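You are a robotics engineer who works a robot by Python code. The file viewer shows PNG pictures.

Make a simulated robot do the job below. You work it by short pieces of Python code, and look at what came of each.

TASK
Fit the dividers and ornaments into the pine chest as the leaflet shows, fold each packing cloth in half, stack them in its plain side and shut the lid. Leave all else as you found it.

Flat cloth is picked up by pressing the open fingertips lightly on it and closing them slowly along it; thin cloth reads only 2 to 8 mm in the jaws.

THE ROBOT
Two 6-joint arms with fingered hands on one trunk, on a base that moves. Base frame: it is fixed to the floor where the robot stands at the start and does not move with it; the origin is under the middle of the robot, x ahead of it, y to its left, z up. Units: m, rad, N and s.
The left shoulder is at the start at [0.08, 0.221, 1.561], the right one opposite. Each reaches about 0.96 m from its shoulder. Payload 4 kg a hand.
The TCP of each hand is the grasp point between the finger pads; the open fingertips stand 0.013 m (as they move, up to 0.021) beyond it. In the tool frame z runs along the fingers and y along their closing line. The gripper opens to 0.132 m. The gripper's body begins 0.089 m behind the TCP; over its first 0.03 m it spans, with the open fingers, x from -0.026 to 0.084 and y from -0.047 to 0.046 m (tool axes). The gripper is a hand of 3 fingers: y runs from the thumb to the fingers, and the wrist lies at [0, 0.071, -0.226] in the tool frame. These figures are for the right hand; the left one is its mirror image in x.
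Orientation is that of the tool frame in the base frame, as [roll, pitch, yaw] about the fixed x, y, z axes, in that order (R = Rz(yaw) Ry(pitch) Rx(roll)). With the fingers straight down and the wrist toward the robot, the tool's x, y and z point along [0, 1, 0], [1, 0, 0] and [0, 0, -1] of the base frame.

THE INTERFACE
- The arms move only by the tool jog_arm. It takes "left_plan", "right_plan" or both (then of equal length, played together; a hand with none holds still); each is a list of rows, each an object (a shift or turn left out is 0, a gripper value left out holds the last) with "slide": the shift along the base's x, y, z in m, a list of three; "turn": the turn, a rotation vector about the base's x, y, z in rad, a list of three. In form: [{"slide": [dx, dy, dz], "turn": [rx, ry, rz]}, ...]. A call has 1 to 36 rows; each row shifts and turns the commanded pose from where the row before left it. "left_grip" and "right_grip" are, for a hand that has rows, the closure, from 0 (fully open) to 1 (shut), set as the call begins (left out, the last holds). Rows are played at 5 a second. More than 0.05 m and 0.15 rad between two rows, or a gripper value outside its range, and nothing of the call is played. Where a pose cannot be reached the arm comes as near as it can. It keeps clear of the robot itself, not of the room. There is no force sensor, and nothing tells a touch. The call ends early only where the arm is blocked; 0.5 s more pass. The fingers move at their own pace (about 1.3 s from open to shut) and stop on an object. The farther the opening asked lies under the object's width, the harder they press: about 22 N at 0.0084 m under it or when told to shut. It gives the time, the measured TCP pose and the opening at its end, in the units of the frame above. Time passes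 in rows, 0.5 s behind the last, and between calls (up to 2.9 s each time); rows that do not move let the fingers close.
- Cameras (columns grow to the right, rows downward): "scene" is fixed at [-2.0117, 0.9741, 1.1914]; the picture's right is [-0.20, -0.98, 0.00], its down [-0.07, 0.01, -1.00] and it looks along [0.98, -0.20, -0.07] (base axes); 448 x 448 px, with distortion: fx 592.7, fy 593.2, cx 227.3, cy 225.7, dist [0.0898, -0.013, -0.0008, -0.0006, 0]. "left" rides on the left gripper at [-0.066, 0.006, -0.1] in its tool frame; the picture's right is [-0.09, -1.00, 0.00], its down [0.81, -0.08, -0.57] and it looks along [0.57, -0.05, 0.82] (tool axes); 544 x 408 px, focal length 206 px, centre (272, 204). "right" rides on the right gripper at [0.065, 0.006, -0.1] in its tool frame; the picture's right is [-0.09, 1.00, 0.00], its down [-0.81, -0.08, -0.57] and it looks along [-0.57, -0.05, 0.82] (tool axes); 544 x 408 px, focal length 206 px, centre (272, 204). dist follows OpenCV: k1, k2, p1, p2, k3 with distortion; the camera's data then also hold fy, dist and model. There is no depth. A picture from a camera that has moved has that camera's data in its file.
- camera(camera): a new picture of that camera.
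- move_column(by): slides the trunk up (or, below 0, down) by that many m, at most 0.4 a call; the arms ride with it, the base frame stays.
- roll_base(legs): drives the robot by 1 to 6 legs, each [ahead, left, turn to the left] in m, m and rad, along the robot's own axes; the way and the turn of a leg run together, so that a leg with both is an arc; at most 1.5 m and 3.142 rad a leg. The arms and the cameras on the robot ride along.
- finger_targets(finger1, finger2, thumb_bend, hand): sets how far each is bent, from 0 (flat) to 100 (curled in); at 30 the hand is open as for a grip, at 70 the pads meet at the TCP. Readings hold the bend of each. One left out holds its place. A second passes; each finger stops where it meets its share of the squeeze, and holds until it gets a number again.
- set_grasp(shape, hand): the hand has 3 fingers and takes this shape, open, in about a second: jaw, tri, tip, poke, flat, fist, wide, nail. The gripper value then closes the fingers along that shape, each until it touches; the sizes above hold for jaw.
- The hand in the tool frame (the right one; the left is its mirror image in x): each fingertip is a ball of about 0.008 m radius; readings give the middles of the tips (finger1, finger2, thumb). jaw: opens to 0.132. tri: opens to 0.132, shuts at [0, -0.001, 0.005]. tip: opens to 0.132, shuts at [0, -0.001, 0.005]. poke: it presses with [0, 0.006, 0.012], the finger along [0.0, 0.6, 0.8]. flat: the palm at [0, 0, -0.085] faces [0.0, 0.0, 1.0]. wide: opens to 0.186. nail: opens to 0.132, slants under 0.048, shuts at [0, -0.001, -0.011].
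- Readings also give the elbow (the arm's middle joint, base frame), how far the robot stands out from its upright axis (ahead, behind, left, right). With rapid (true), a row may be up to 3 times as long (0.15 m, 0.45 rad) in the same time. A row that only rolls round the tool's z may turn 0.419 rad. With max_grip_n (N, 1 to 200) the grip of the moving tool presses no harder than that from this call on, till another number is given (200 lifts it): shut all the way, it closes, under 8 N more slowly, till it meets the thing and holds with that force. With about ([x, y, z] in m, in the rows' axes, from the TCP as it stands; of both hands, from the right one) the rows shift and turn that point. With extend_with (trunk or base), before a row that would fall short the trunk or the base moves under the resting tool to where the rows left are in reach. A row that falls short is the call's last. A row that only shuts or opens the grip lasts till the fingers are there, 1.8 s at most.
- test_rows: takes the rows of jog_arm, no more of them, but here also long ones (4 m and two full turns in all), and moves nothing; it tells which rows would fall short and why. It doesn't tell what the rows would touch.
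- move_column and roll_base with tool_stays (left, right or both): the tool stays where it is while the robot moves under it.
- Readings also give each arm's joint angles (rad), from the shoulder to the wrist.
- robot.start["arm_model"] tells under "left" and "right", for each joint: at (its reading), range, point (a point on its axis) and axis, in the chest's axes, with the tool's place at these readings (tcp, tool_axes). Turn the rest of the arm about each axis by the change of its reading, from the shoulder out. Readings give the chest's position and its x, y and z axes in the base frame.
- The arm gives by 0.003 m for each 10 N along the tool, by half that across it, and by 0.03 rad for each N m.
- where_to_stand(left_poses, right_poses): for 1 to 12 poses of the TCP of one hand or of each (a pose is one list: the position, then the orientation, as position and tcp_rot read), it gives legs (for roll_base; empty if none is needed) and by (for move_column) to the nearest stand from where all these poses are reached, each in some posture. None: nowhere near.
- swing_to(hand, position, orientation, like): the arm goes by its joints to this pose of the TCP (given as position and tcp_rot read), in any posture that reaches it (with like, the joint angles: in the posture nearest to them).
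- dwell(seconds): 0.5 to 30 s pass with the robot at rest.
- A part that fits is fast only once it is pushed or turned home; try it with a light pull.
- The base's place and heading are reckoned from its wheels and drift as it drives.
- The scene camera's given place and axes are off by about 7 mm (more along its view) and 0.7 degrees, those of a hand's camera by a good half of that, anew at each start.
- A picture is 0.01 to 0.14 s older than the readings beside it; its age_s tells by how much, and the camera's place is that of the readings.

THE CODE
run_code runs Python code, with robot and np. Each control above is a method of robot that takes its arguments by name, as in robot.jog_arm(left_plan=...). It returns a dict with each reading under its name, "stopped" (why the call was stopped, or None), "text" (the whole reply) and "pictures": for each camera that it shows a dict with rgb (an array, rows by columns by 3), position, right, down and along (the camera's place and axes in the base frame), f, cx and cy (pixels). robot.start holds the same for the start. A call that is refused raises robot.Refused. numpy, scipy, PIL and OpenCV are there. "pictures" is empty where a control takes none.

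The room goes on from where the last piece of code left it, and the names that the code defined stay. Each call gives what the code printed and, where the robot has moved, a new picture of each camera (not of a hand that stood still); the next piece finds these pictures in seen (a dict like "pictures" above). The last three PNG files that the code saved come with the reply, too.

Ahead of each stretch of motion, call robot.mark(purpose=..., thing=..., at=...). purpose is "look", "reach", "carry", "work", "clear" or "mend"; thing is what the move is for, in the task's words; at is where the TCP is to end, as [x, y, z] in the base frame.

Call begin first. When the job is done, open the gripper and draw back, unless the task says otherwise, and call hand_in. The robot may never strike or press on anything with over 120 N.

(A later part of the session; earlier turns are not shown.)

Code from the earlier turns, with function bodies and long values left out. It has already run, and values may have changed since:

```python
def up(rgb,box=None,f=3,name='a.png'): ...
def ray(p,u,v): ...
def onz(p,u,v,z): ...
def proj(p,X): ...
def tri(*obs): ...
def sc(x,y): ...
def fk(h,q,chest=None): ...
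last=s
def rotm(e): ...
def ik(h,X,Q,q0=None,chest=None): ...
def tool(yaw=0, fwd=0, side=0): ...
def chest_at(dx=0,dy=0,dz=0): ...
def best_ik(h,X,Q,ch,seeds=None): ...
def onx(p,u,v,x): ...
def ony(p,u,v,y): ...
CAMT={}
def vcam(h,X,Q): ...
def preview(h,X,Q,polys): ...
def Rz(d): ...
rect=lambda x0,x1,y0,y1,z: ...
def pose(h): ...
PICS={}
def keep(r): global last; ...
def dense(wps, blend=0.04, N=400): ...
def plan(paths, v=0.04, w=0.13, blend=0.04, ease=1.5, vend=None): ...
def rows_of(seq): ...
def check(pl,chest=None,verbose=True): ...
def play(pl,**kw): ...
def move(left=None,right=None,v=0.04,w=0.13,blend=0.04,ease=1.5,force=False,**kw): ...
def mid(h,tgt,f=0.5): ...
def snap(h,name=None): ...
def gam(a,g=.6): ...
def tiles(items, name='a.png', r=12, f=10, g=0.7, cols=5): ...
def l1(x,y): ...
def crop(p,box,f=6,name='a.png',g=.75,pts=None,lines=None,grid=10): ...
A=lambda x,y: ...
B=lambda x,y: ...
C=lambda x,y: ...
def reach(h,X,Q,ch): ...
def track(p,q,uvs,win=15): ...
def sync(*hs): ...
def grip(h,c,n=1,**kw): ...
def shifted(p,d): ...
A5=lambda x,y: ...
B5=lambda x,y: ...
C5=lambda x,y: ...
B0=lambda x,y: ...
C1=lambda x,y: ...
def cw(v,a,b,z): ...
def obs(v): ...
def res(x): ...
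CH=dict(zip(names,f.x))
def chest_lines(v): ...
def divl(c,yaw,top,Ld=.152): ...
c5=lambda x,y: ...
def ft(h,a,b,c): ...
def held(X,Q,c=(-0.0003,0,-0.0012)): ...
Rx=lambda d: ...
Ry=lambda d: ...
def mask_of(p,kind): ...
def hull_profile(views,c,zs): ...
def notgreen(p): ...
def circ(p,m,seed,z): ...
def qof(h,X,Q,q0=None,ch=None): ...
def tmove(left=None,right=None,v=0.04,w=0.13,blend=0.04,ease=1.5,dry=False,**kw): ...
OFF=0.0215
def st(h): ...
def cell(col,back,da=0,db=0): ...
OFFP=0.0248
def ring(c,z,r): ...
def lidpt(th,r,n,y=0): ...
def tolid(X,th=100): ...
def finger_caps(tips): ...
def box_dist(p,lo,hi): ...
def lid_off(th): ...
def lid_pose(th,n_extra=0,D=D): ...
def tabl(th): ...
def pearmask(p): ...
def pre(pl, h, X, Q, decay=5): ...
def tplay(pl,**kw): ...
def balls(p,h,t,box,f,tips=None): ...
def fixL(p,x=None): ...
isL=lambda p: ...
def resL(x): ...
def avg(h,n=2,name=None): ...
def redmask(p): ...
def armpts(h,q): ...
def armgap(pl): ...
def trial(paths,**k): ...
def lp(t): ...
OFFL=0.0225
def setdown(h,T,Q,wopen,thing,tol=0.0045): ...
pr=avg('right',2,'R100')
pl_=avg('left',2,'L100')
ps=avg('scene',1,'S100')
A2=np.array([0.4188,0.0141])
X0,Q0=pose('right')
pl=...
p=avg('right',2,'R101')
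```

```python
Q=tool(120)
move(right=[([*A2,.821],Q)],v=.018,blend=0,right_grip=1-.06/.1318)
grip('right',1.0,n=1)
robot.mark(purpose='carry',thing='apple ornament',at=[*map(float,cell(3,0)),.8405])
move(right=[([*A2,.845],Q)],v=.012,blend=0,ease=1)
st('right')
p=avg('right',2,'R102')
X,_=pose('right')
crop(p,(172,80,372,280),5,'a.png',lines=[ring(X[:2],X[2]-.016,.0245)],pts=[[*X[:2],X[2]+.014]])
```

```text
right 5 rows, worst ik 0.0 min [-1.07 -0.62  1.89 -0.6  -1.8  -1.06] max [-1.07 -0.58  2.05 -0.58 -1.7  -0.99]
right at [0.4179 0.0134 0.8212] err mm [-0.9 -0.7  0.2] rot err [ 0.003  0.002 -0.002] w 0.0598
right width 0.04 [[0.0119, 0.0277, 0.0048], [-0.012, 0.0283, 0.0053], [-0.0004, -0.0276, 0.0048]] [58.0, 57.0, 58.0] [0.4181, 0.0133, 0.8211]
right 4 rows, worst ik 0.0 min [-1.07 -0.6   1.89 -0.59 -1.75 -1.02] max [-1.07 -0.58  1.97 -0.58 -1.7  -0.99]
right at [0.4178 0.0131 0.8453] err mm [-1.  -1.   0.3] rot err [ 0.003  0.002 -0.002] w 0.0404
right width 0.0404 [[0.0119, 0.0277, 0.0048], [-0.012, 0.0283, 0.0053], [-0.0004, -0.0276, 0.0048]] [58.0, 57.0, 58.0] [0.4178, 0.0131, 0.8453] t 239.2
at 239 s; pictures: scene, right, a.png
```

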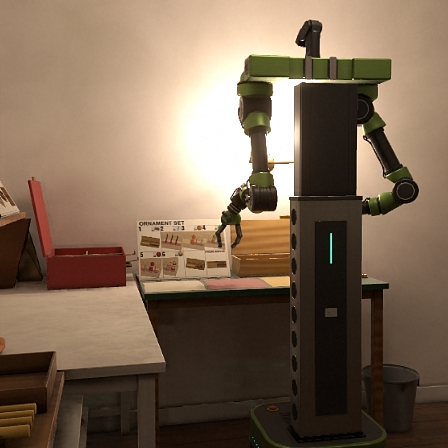

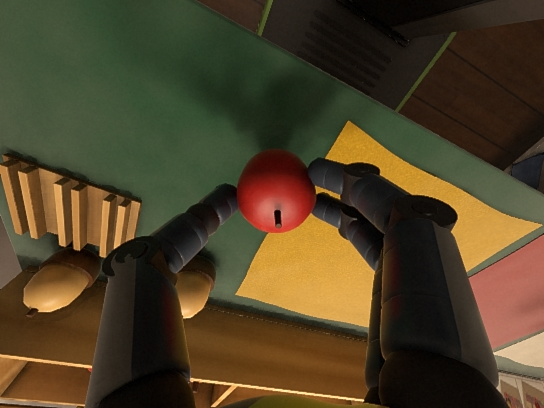

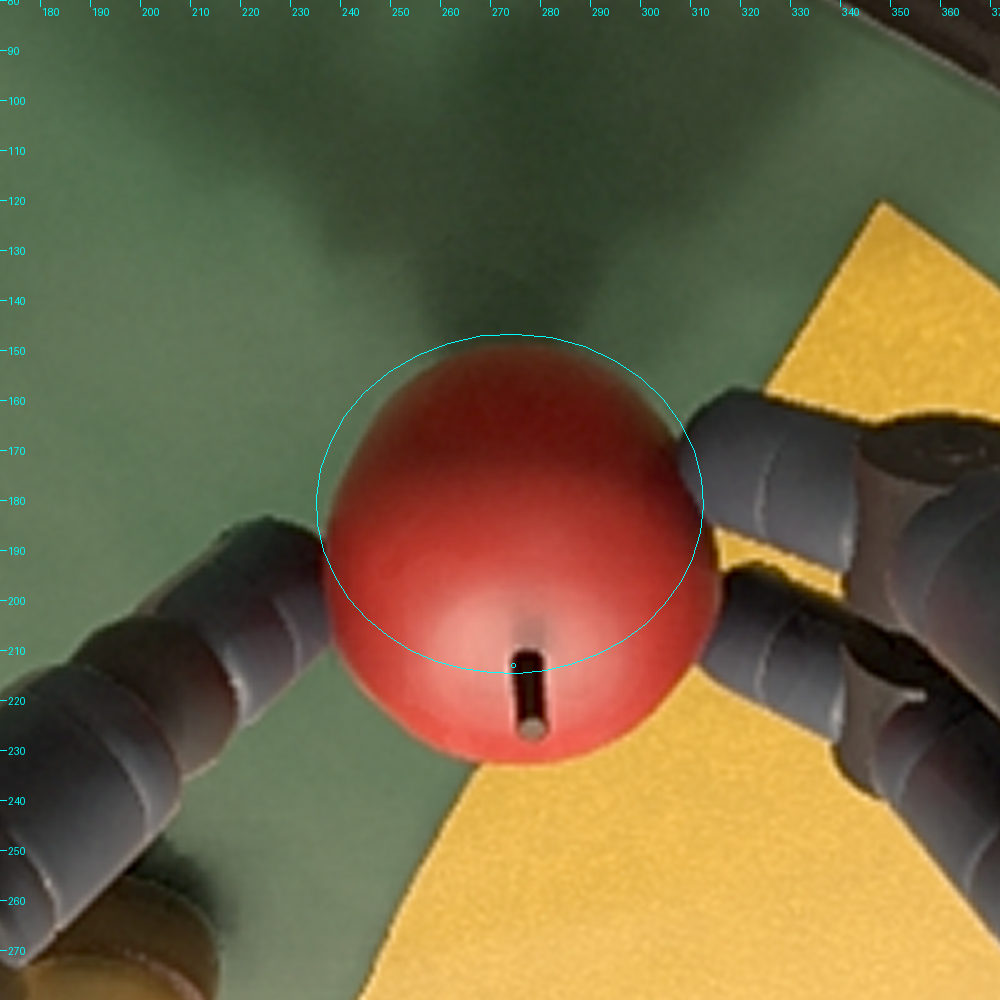

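```python
C=cell(3,0); print(C)
C=np.array([0.7005,C[1]])
pl=trial(dict(right=[([.45,0.005,.93],tool(122)),([*C,.935],tool(91)),([*C,.89],tool(91))]),v=[.035,.04,.025],blend=.025)
print(np.array([x for x,q in pl['right']]).round(3))
play(pl)
p=avg('right',2,'R103')
crop(p,(122,20,422,320),3.4,'a.png',lines=chest_lines(CH)+[ring(C,.7915,.012),ring(C,.816,.0245)])
```

```text
[ 0.7    -0.0876]
right 13 rows, worst ik 0.0 min [-1.07 -0.62  1.61 -0.71 -1.79 -1.67] max [-0.1   0.02  2.22 -0.59 -1.67 -1.02]
in reach
[[ 0.419  0.014  0.845]
 [ 0.423  0.013  0.855]
 [ 0.433  0.01   0.883]
 [ 0.444  0.007  0.913]
 [ 0.471 -0.003  0.93 ]
 [ 0.506 -0.016  0.931]
 [ 0.541 -0.029  0.932]
 [ 0.575 -0.041  0.933]
 [ 0.61  -0.054  0.933]
 [ 0.645 -0.067  0.934]
 [ 0.679 -0.08   0.935]
 [ 0.7   -0.087  0.919]
 [ 0.7   -0.088  0.898]
 [ 0.7   -0.088  0.89 ]]
right at [ 0.6995 -0.0877  0.8898] err mm [-1.  -0.1 -0.2] rot err [ 0.002 -0.002  0.003] w 0.0402
at 243 s; pictures: scene, right, a.png
```

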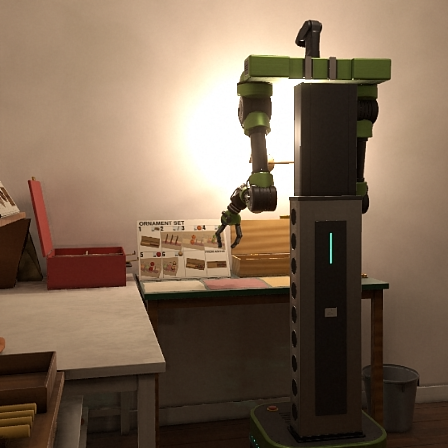

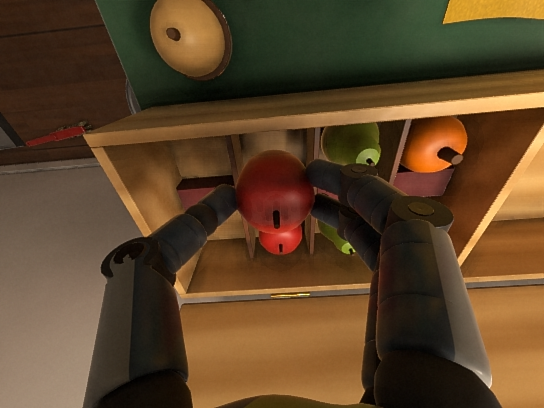

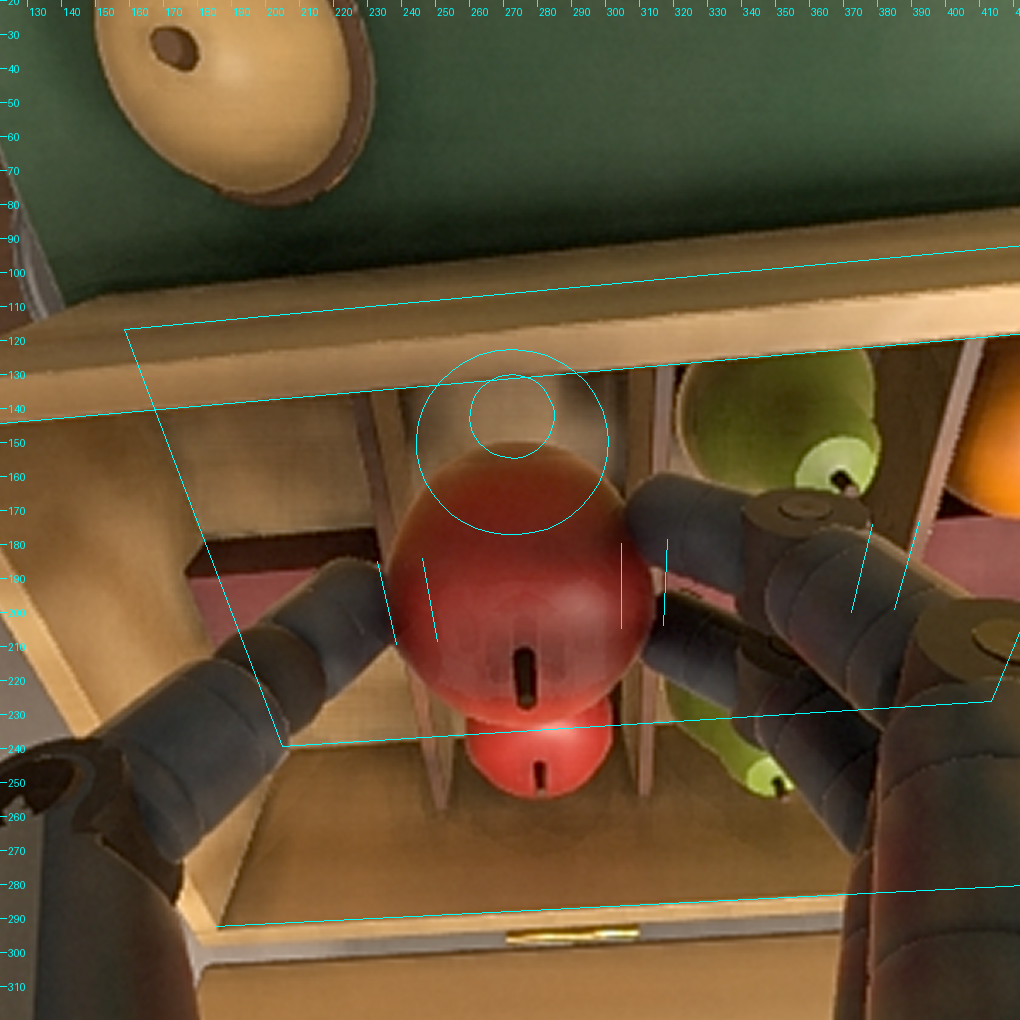

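```python
setdown('right',[C[0]+.0003,C[1],.8405],tool(91),.05,'apple ornament')
p=avg('right',2,'R104')
crop(p,(122,20,422,320),3.4,'a.png',lines=chest_lines(CH))
# measure acorn 2 from the picture taken on the way in
p=PICS['R103']
crop(p,(130,0,250,100),8,'b.png',lines=[ring([.620,-.135],.80,.0245)],pts=[[.620,-.135,.849]])
```

```text
right 6 rows, worst ik 0.0 min [-0.1   0.01  1.45 -0.7  -1.67 -1.56] max [-0.09  0.03  1.62 -0.7  -1.56 -1.46]
right at [ 0.7004 -0.0876  0.8413] err mm [-0.4 -0.   0.8] rot err [ 0.002  0.    -0.004] w 0.0402
right width 0.049 [[0.0118, 0.0324, 0.0046], [-0.0126, 0.0324, 0.0056], [0.0, -0.0333, 0.0039]] [55.0, 55.0, 55.0] [0.7004, -0.0874, 0.8406]
at 246 s; pictures: scene, right, a.png, b.png
```

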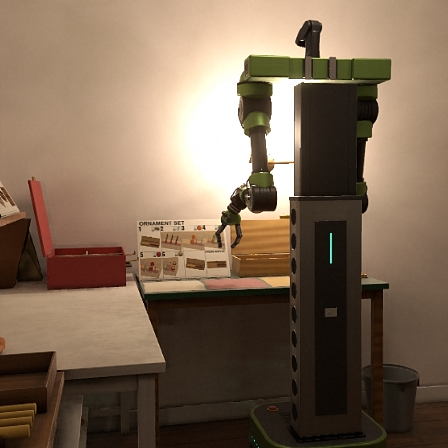

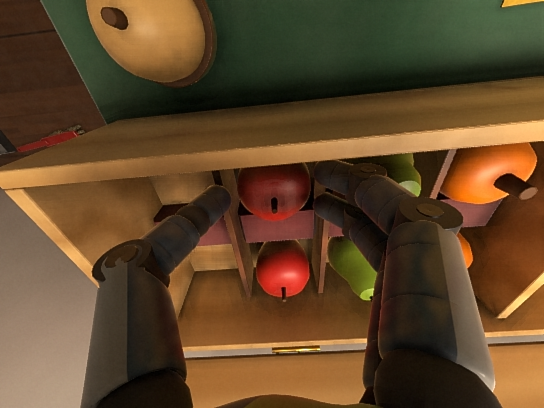

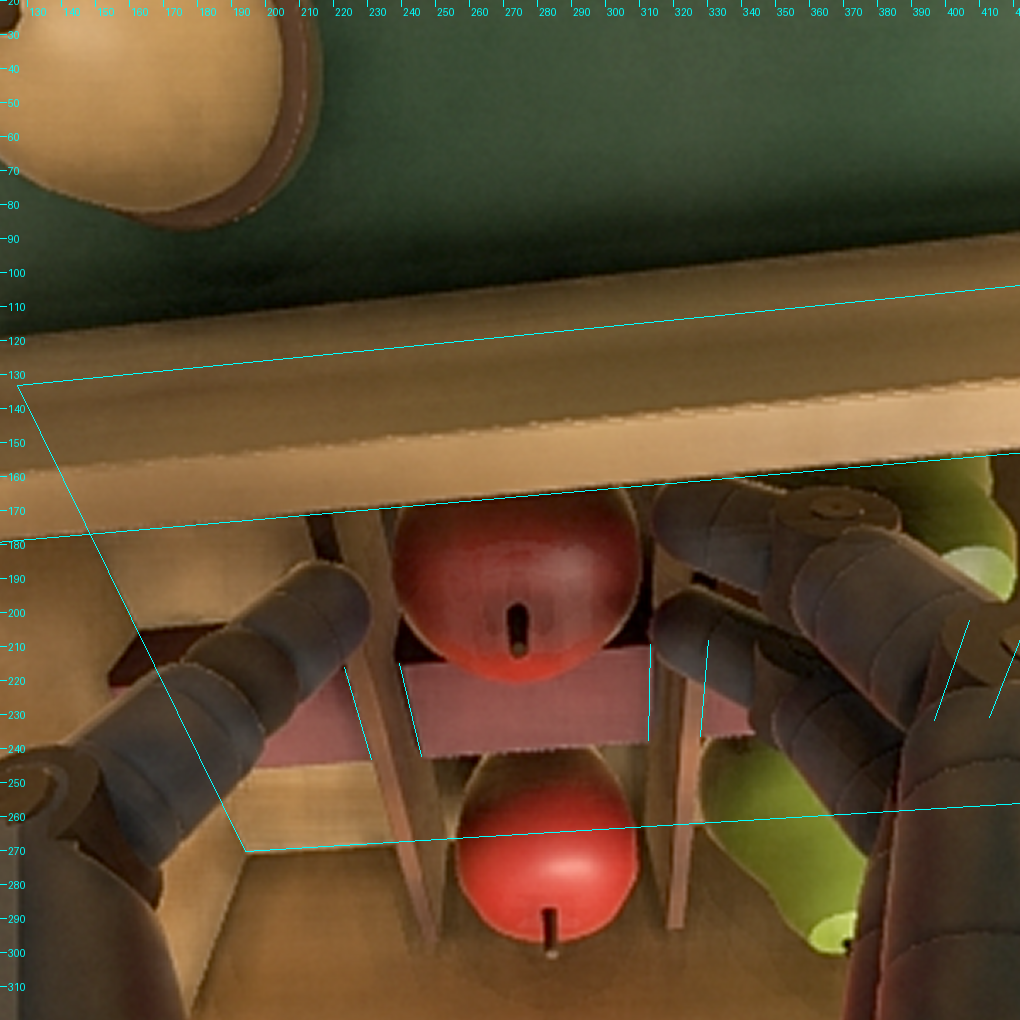

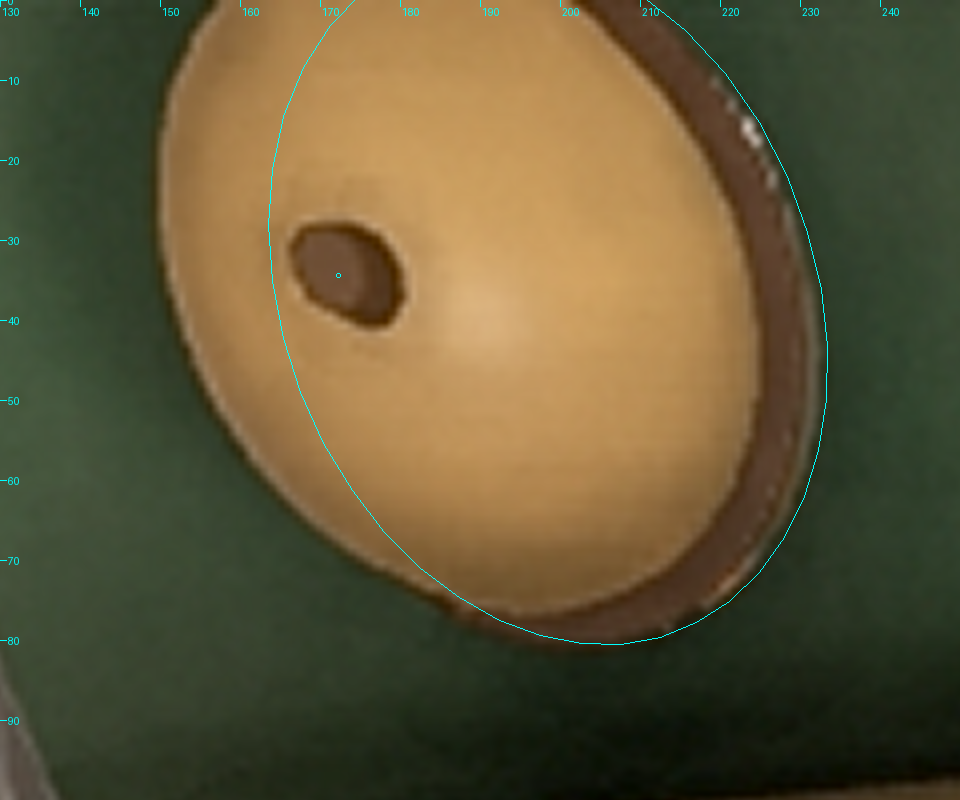

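```python
import types
names=[k for k,v in globals().items() if not k.startswith('_') and not isinstance(v,types.ModuleType)]
print(OFF,OFFP,OFFL)
def toolcam(h):
    c=CAMT[h]; return dict(position=c['position'],right=c['right'],down=c['down'],along=c['along'],f=206.4,cx=272.,cy=204.)
def ftp(name,h,box,f=4,out='a.png'):
    p={**PICS[name],**toolcam(h)}
    ls=[[[0,y,z] for z in(-.07,.015)] for y in np.arange(-.09,-.02,.01)]+[[[0,y,z] for y in(-.09,-.03)] for z in np.arange(-.07,.011,.01)]
    crop(p,box,f,out,lines=ls,g=.6)
ftp('R26','right',(0,150,272,408),4,'a.png')
ftp('R104','right',(0,150,272,408),4,'b.png')
ftp('L100','left',(272,150,544,408),4,'c.png')
```

```text
0.0215 0.0248 0.0225
at 246 s; pictures: a.png, b.png, c.png
```

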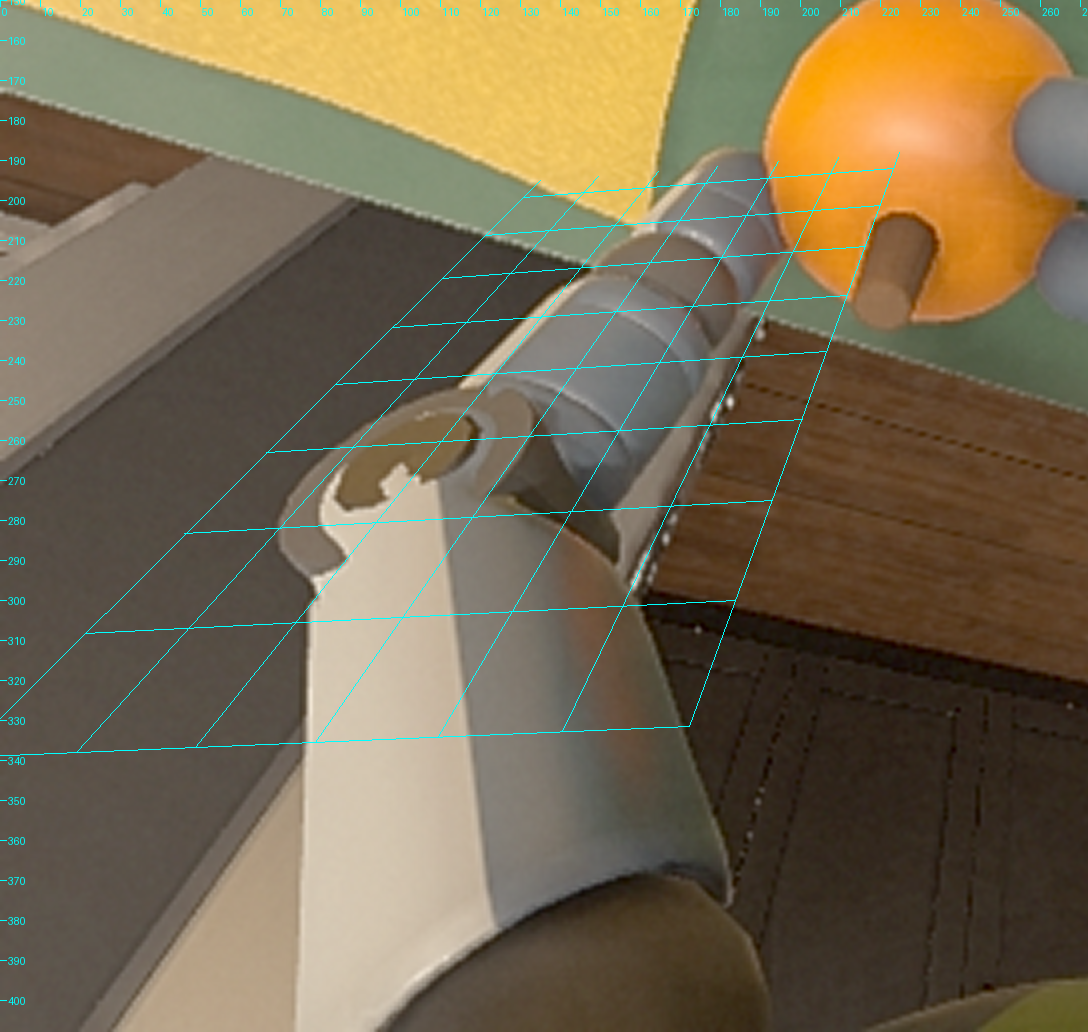

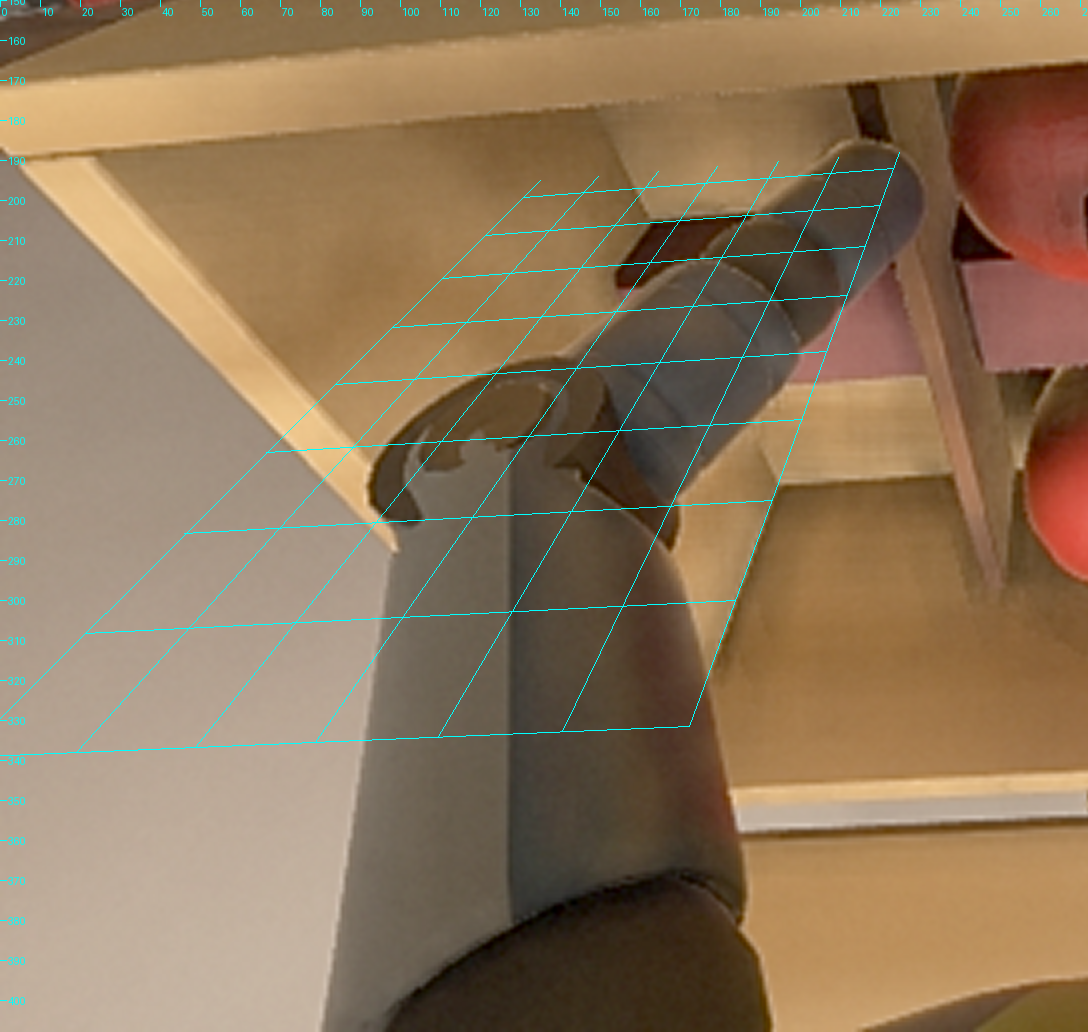

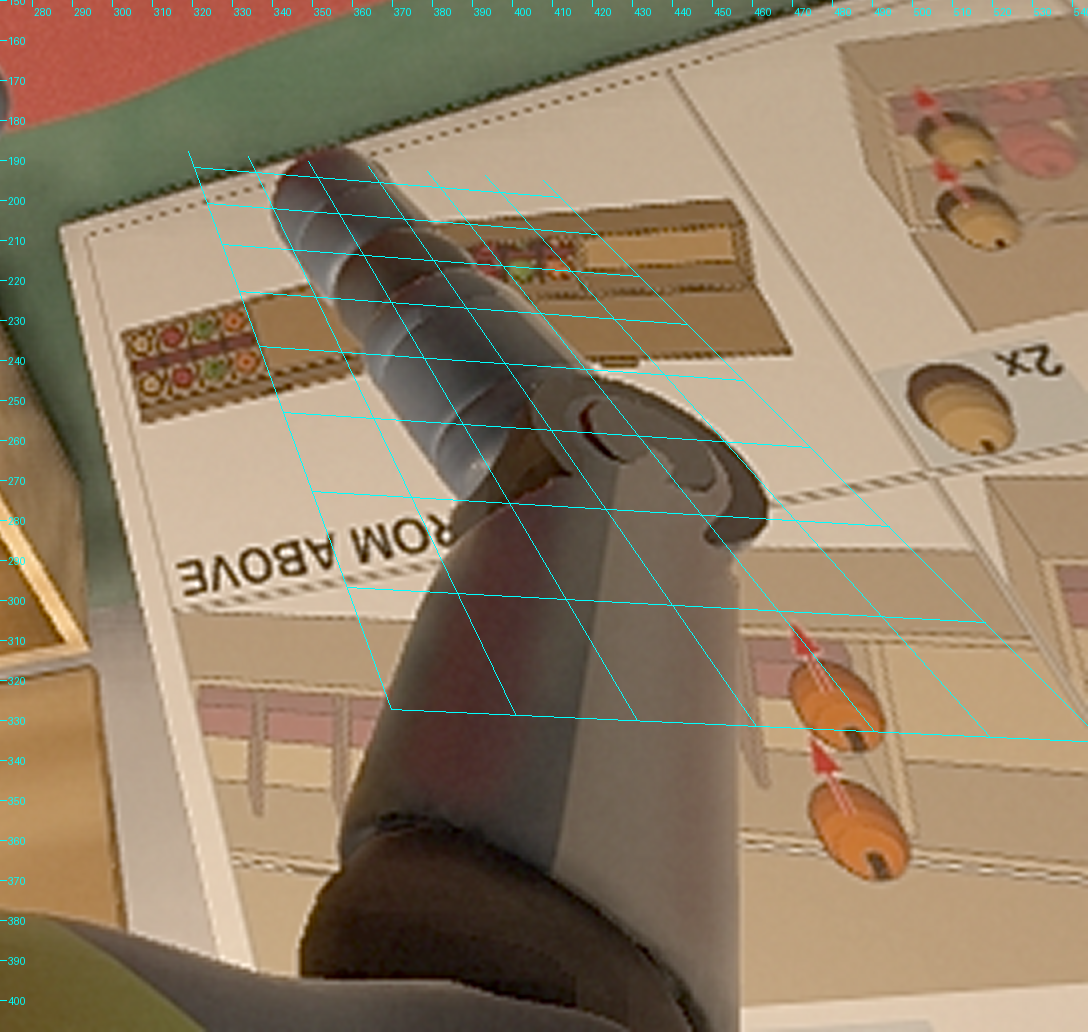

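```python
sync()
AC2=np.array([.620,-.135]); OFFA=.021
Q=tool(95); T=np.r_[AC2,0]+Q[:,1]*OFFA; T[2]=.829; print(T)
X0,_=pose('right')
robot.mark(purpose='reach',thing='acorn ornament',at=T.tolist())
pl=trial(dict(right=[(X0+[0,0,.062],tool(91)),([T[0],T[1],.90],Q),([T[0],T[1],.878],Q)]),v=.03,blend=.02)
print(np.array([x for x,q in pl['right']]).round(3))
play(pl)
ft('right',69,69,42)
p=avg('right',2,'R105')
crop(p,(142,60,342,260),5,'a.png',lines=[ring(AC2,.80,.0245)],pts=[[*AC2,.849]])
```

```text
[ 0.6182 -0.1141  0.829 ]
right 7 rows, worst ik 0.0 min [-0.1  -0.22  1.45 -0.7  -1.69 -1.65] max [-0.03  0.03  1.85 -0.69 -1.56 -1.46]
in reach
[[ 0.7   -0.087  0.841]
 [ 0.7   -0.087  0.85 ]
 [ 0.7   -0.087  0.876]
 [ 0.69  -0.091  0.901]
 [ 0.663 -0.099  0.901]
 [ 0.636 -0.108  0.901]
 [ 0.618 -0.114  0.888]
 [ 0.618 -0.114  0.878]]
right at [ 0.618  -0.1146  0.8781] err mm [-0.2 -0.5  0.1] rot err [-0.002 -0.     0.001] w 0.0496
right width 0.0587 [[0.0118, 0.0185, 0.0069], [-0.0114, 0.0172, 0.006], [-0.0001, -0.0545, 0.0038]] [63.0, 64.0, 42.0] [0.6181, -0.1147, 0.8784]
at 249 s; pictures: scene, right, a.png
```

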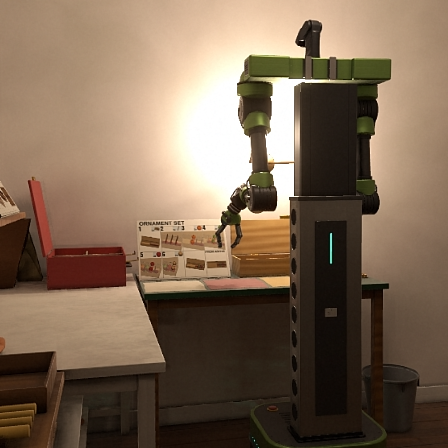

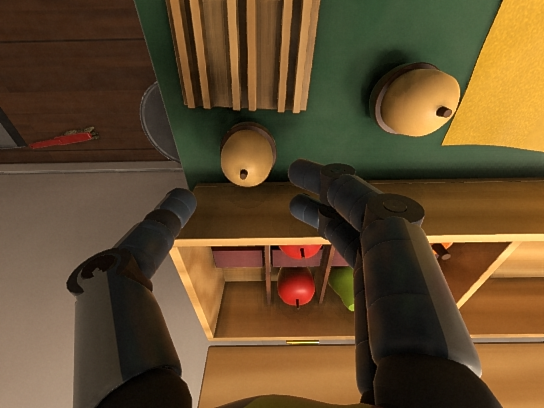

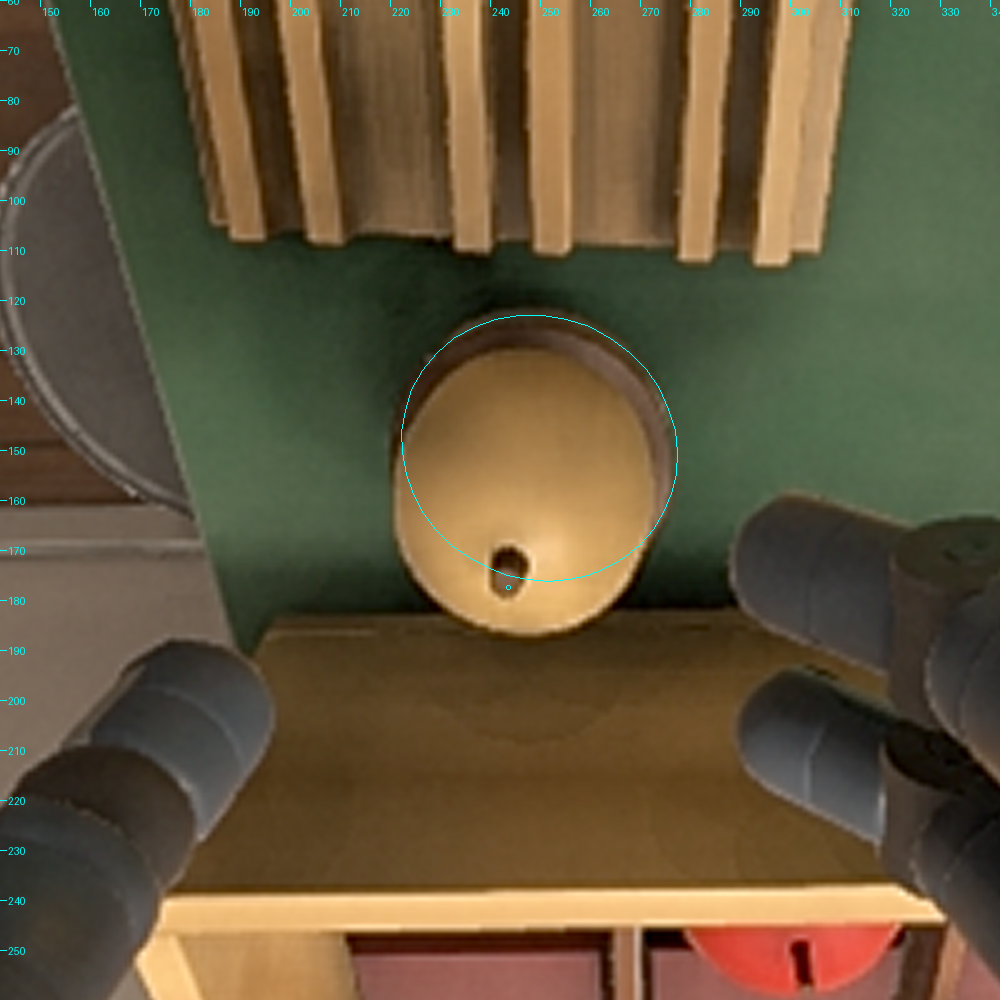

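```python
move(right=[(T+[0,0,.0003],Q)],v=.016,blend=0)
st('right')
ft('right',77,77,51)
keep(robot.dwell(seconds=0.5)); st('right')
p=avg('right',1,'R106')
crop(p,(142,100,342,300),5,'a.png',lines=[ring(AC2,.80,.0245)],pts=[[*AC2,.849]])
```

```text
right 5 rows, worst ik 0.0 min [-0.03 -0.22  1.65 -0.7  -1.56 -1.63] max [-0.03 -0.2   1.81 -0.7  -1.45 -1.54]
right at [ 0.6175 -0.1151  0.8294] err mm [-0.7 -1.   0.1] rot err [-0.002 -0.     0.001] w 0.0507
right width 0.0507 [[0.0121, 0.0097, 0.005], [-0.0119, 0.0095, 0.0051], [-0.0001, -0.0545, 0.0038]] [69.0, 69.0, 42.0] [0.6175, -0.1151, 0.8294] t 250.4
right width 0.0355 [[0.0116, 0.0035, 0.002], [-0.0116, 0.0033, 0.0024], [0.0, -0.0464, 0.0036]] [72.0, 73.0, 48.0] [0.6176, -0.115, 0.8294]
right width 0.0355 [[0.0116, 0.0035, 0.002], [-0.0116, 0.0033, 0.0024], [0.0, -0.0464, 0.0036]] [73.0, 73.0, 48.0] [0.6176, -0.115, 0.8294] t 251.7
at 252 s; pictures: scene, right, a.png
```

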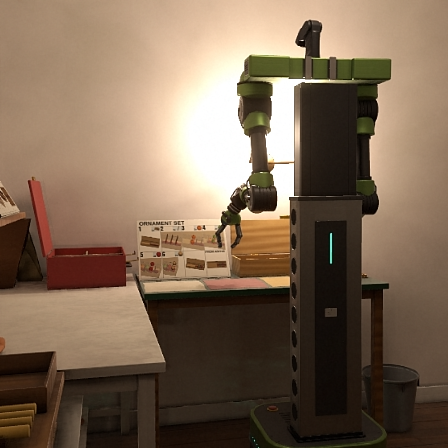

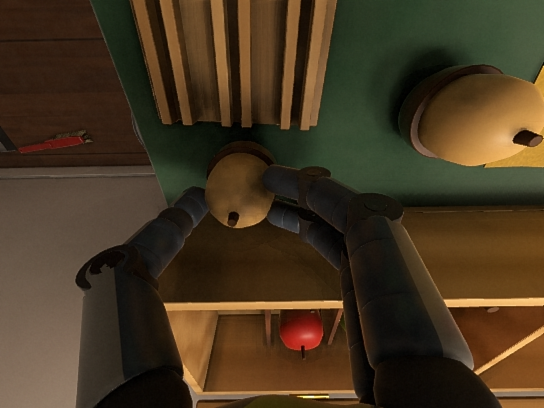

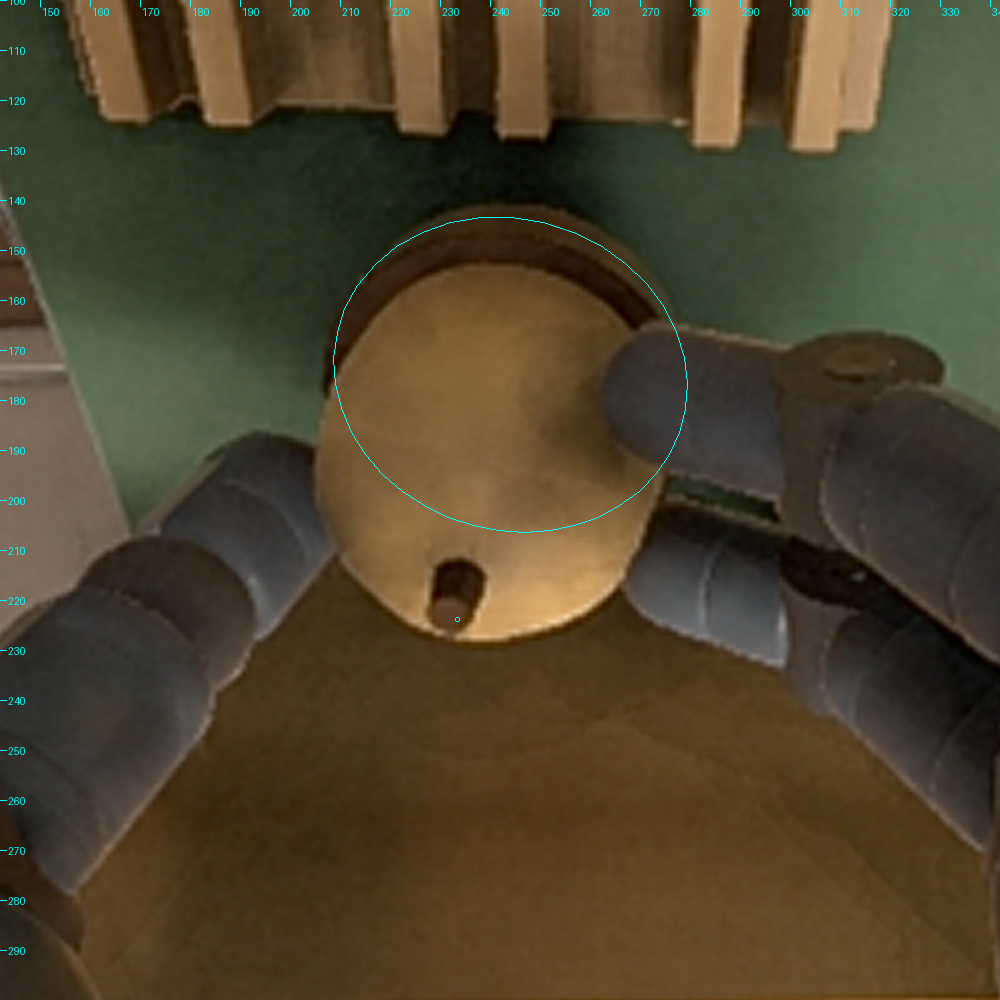

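```python
Qb=tool(135); Cb=np.array([.7915,-.1535]); print(cell(4,1), cw(CH,CH['W'],0,0), cw(CH,CH['rb'],CH['s3'],0))
Tb=np.r_[Cb,.841]+Qb[:,1]*OFFA
robot.mark(purpose='carry',thing='acorn ornament',at=Tb.tolist())
move(right=[(T+[0,0,.025],Q)],v=.012,blend=0,ease=1)
st('right')
p=avg('right',2,'R107'); X,Qm=pose('right'); ax=X-Qm[:,1]*OFFA
crop(p,(142,100,342,300),5,'a.png',lines=[ring(ax[:2],X[2]-.029,.0245)],pts=[[*ax[:2],X[2]+.02]])
pl=trial(dict(right=[([T[0],T[1],.935],Q),([Tb[0],Tb[1],.935],Qb),([Tb[0],Tb[1],.90],Qb)]),v=[.03,.035,.02],blend=.02)
print(np.array([x for x,q in pl['right']]).round(3))
```

```text
[ 0.7935 -0.1554] [ 0.8249 -0.1867  0.    ] [ 0.7617 -0.1216  0.    ]
right 4 rows, worst ik 0.0 min [-0.03 -0.21  1.65 -0.7  -1.51 -1.59] max [-0.03 -0.2   1.74 -0.7  -1.45 -1.54]
right at [ 0.618  -0.1146  0.8544] err mm [-0.2 -0.5  0.4] rot err [-0.001 -0.002  0.001] w 0.0355
right width 0.0355 [[0.0116, 0.0035, 0.002], [-0.0116, 0.0033, 0.0024], [0.0, -0.0464, 0.0036]] [73.0, 73.0, 48.0] [0.618, -0.1146, 0.8544] t 253.0
right 12 rows, worst ik 0.0 min [-0.03 -0.22  1.56 -0.7  -1.65 -2.38] max [ 0.08  0.09  1.96 -0.46 -1.13 -1.59]
in reach
[[ 0.618 -0.114  0.854]
 [ 0.618 -0.114  0.863]
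 [ 0.618 -0.114  0.888]
 [ 0.618 -0.114  0.916]
 [ 0.631 -0.116  0.934]
 [ 0.657 -0.12   0.935]
 [ 0.683 -0.124  0.935]
 [ 0.71  -0.128  0.935]
 [ 0.737 -0.133  0.935]
 [ 0.763 -0.137  0.934]
 [ 0.776 -0.139  0.923]
 [ 0.777 -0.139  0.906]
 [ 0.777 -0.139  0.9  ]]
at 253 s; pictures: scene, right, a.png
```

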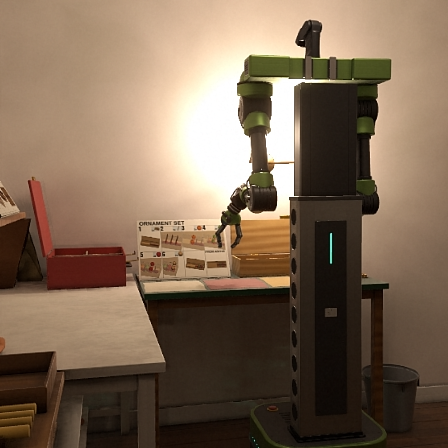

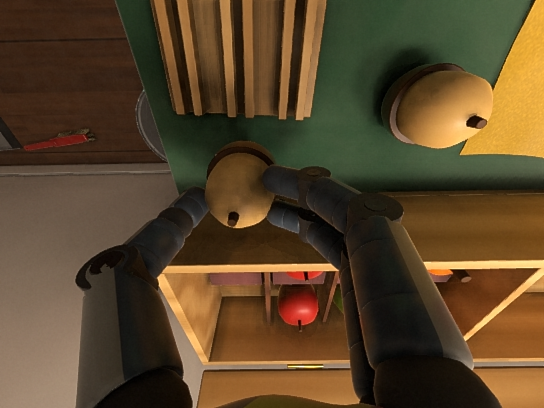

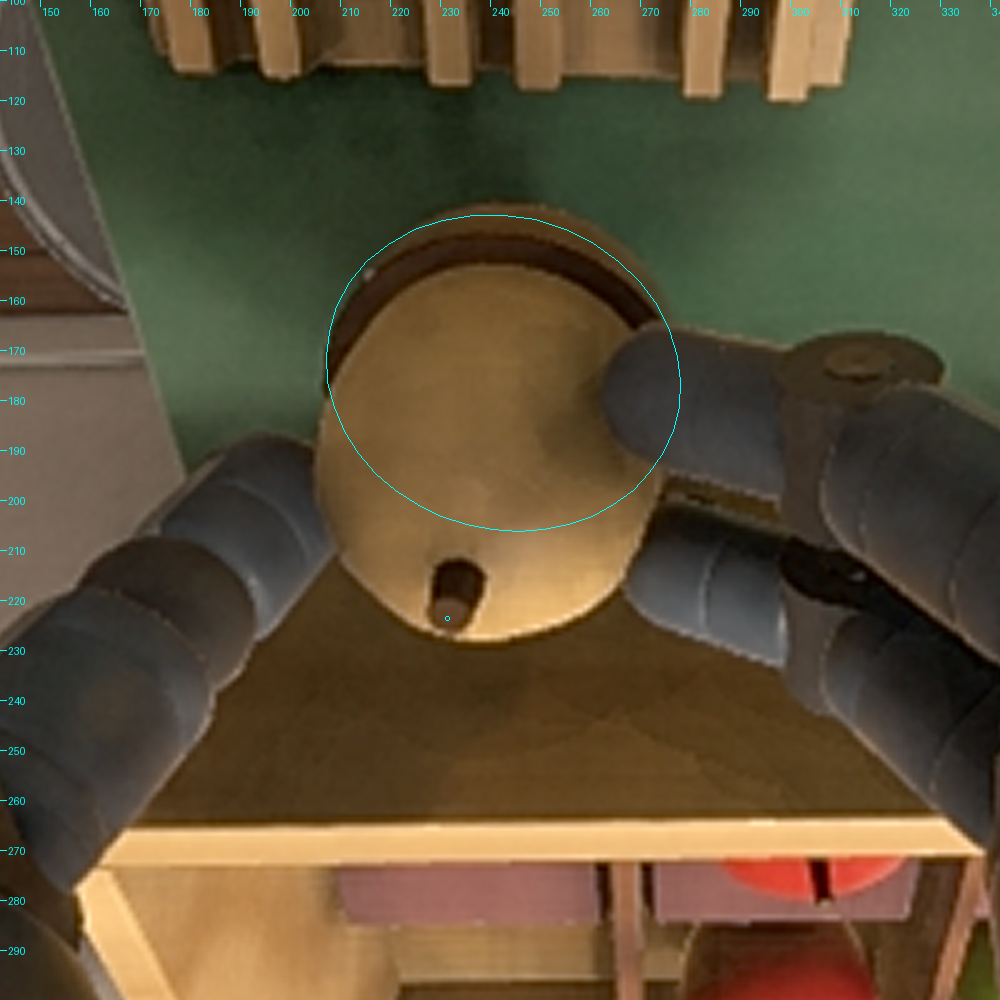

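```python
Cb=np.array([.7907,-.1527]); Tb=np.r_[Cb,.8412]+Qb[:,1]*OFFA
pl=trial(dict(right=[([T[0],T[1],.935],Q),([Tb[0],Tb[1],.935],Qb),([Tb[0],Tb[1],.89],Qb)]),v=[.03,.035,.02],blend=.02)
play(pl); st('right')
p=avg('right',2,'R108')
crop(p,(92,40,392,340),3.4,'a.png',lines=chest_lines(CH)+[ring(Cb,.7915,.0245),[cw(CH,CH['W'],0,.867),cw(CH,0,0,.867)]])
```

```text
right 12 rows, worst ik 0.0 min [-0.03 -0.22  1.53 -0.7  -1.65 -2.38] max [ 0.08  0.09  1.95 -0.47 -1.1  -1.59]
in reach
right at [ 0.7759 -0.1381  0.89  ] err mm [ 0.  -0.2  0. ] rot err [-0.002  0.002  0.   ] w 0.0354
right width 0.0354 [[0.0116, 0.0035, 0.002], [-0.0116, 0.0033, 0.0024], [0.0, -0.0464, 0.0036]] [73.0, 73.0, 48.0] [0.7759, -0.1381, 0.89] t 255.7
at 256 s; pictures: scene, right, a.png
```

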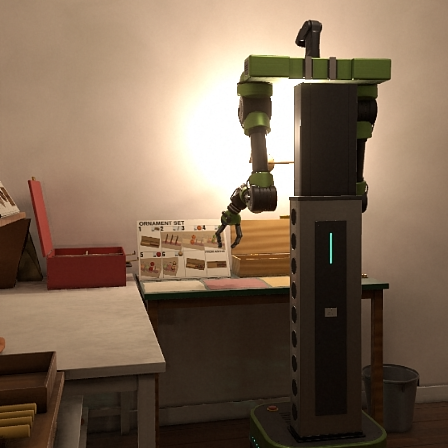

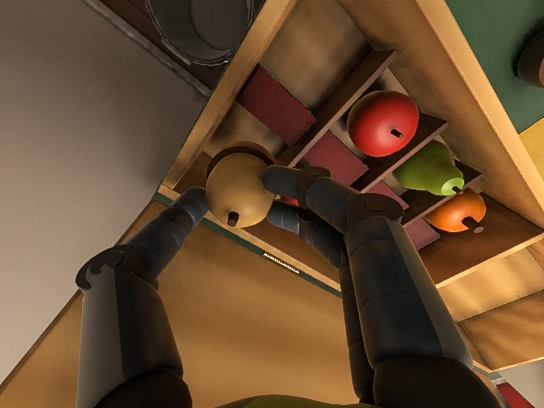

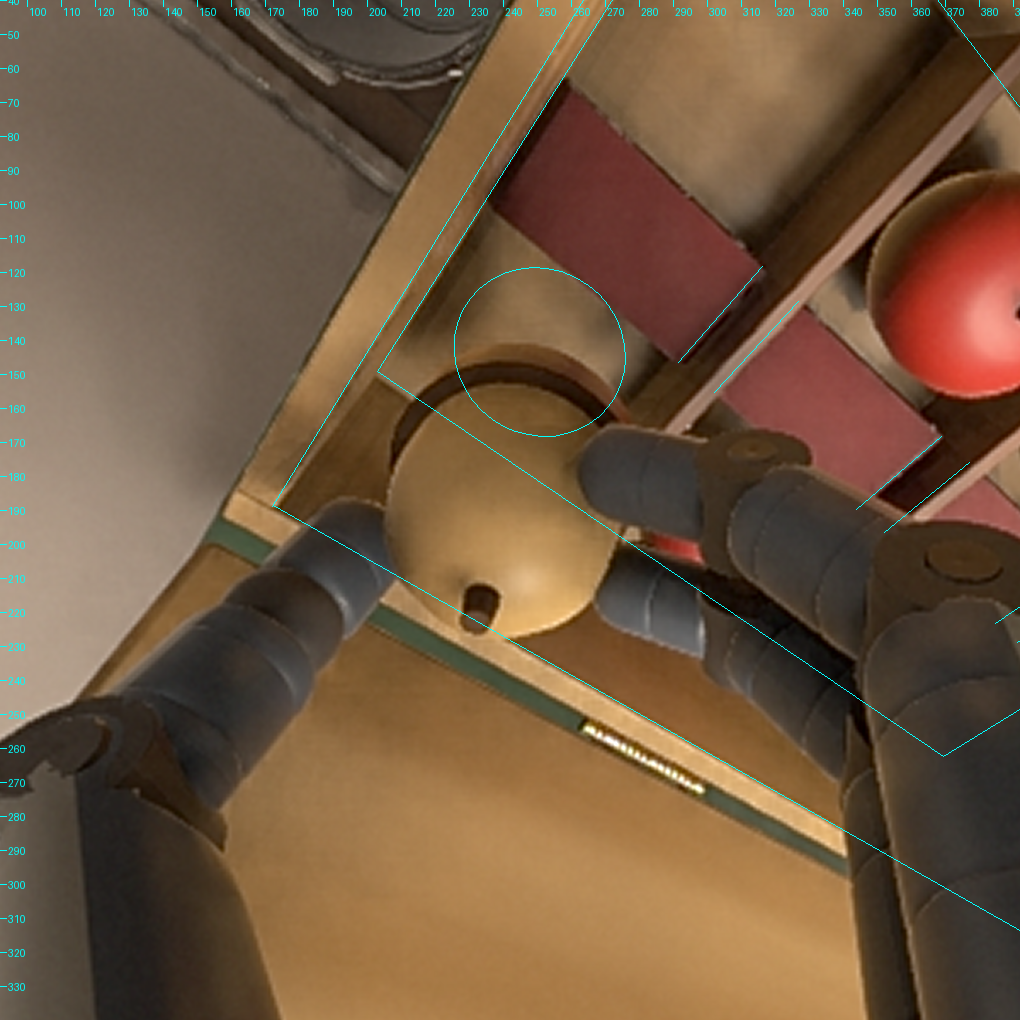

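```python
Tb[2]=.8405
move(right=[(Tb+[0,0,.01],Qb),(Tb,Qb)],v=[.015,.006],blend=0,ease=1)
dz=last['right_position'][2]-Tb[2]
assert dz<.004
robot.mark(purpose='clear',thing='acorn ornament',at=(Tb+[0,0,.07]).tolist())
ft('right',70,70,46)
p=avg('right',2,'R109')
crop(p,(142,100,342,300),5,'a.png',lines=[ring(Cb,.8115,.0245)],pts=[[*Cb,.8605]])
```

```text
right 6 rows, worst ik 0.0 min [ 0.08  0.09  1.37 -0.53 -1.1  -2.33] max [ 0.08  0.11  1.53 -0.48 -0.97 -2.25]
right at [ 0.7762 -0.1379  0.841 ] err mm [ 0.3 -0.   0.5] rot err [-0.003  0.001 -0.002] w 0.0354
right width 0.0389 [[0.0116, 0.0082, 0.0046], [-0.0113, 0.0058, 0.004], [-0.0006, -0.0458, 0.0046]] [71.0, 71.0, 48.0] [0.7763, -0.138, 0.8408]
at 259 s; pictures: scene, right, a.png
```

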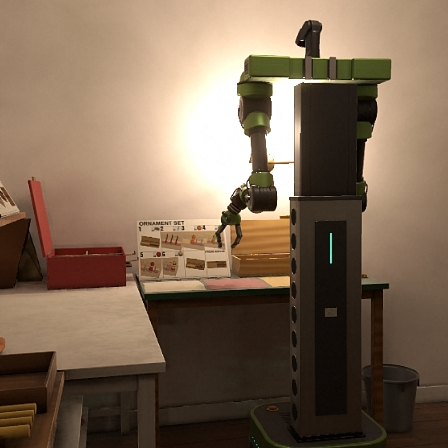

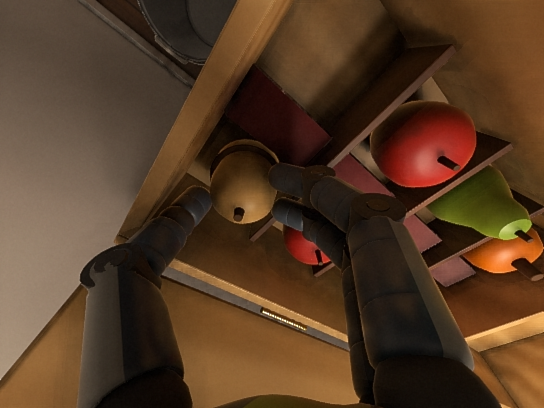

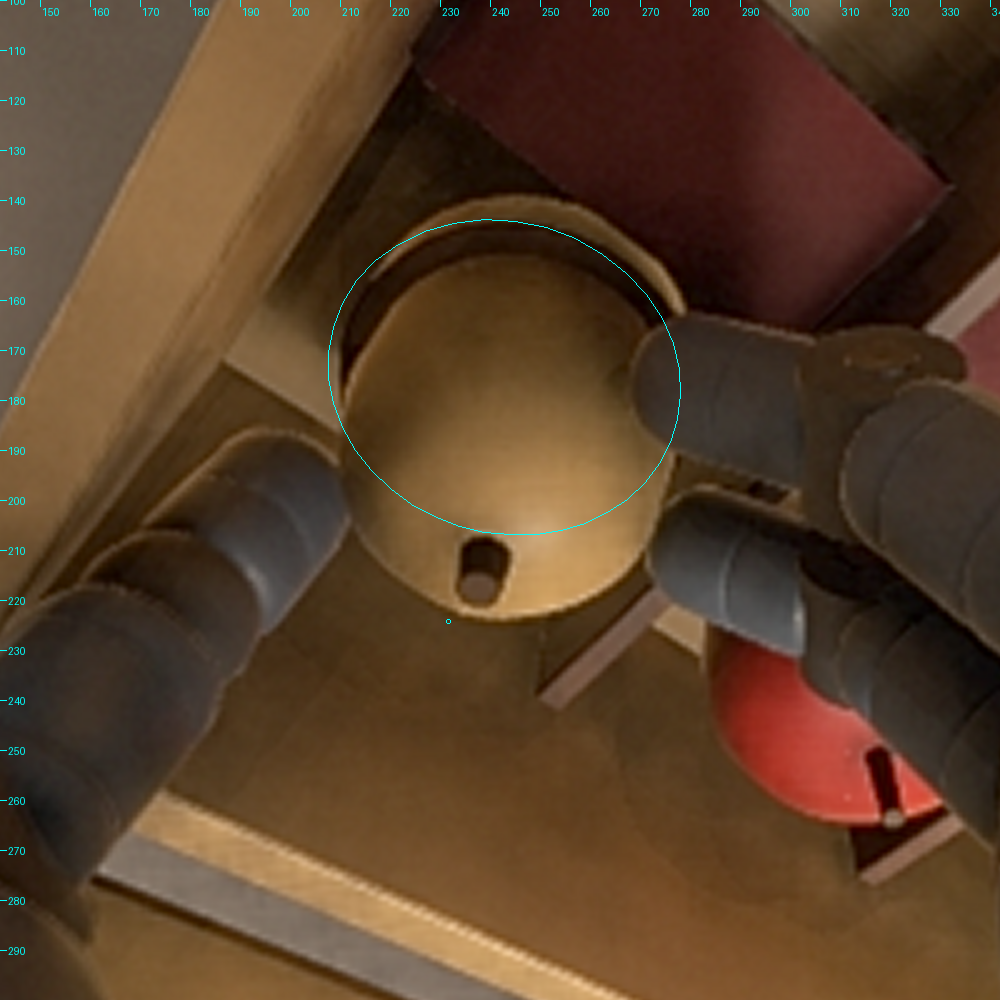

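```python
r=keep(robot.camera(camera='right')); st('right')
p=avg('right',2,'R110')
crop(p,(142,100,342,300),5,'a.png',lines=[ring(Cb,.8115,.0245)],pts=[[*Cb,.8605]])
AC1=np.array([.5775,-.013])
crop(PICS['R105'],(350,40,480,160),7,'b.png',lines=[ring(AC1,.80,.0245)],pts=[[*AC1,.849]])
```

```text
right width 0.0389 [[0.0116, 0.0082, 0.0046], [-0.0113, 0.0058, 0.004], [-0.0006, -0.0458, 0.0046]] [71.0, 71.0, 48.0] [0.7763, -0.138, 0.8408] t 258.6
at 259 s; pictures: a.png, b.png
```

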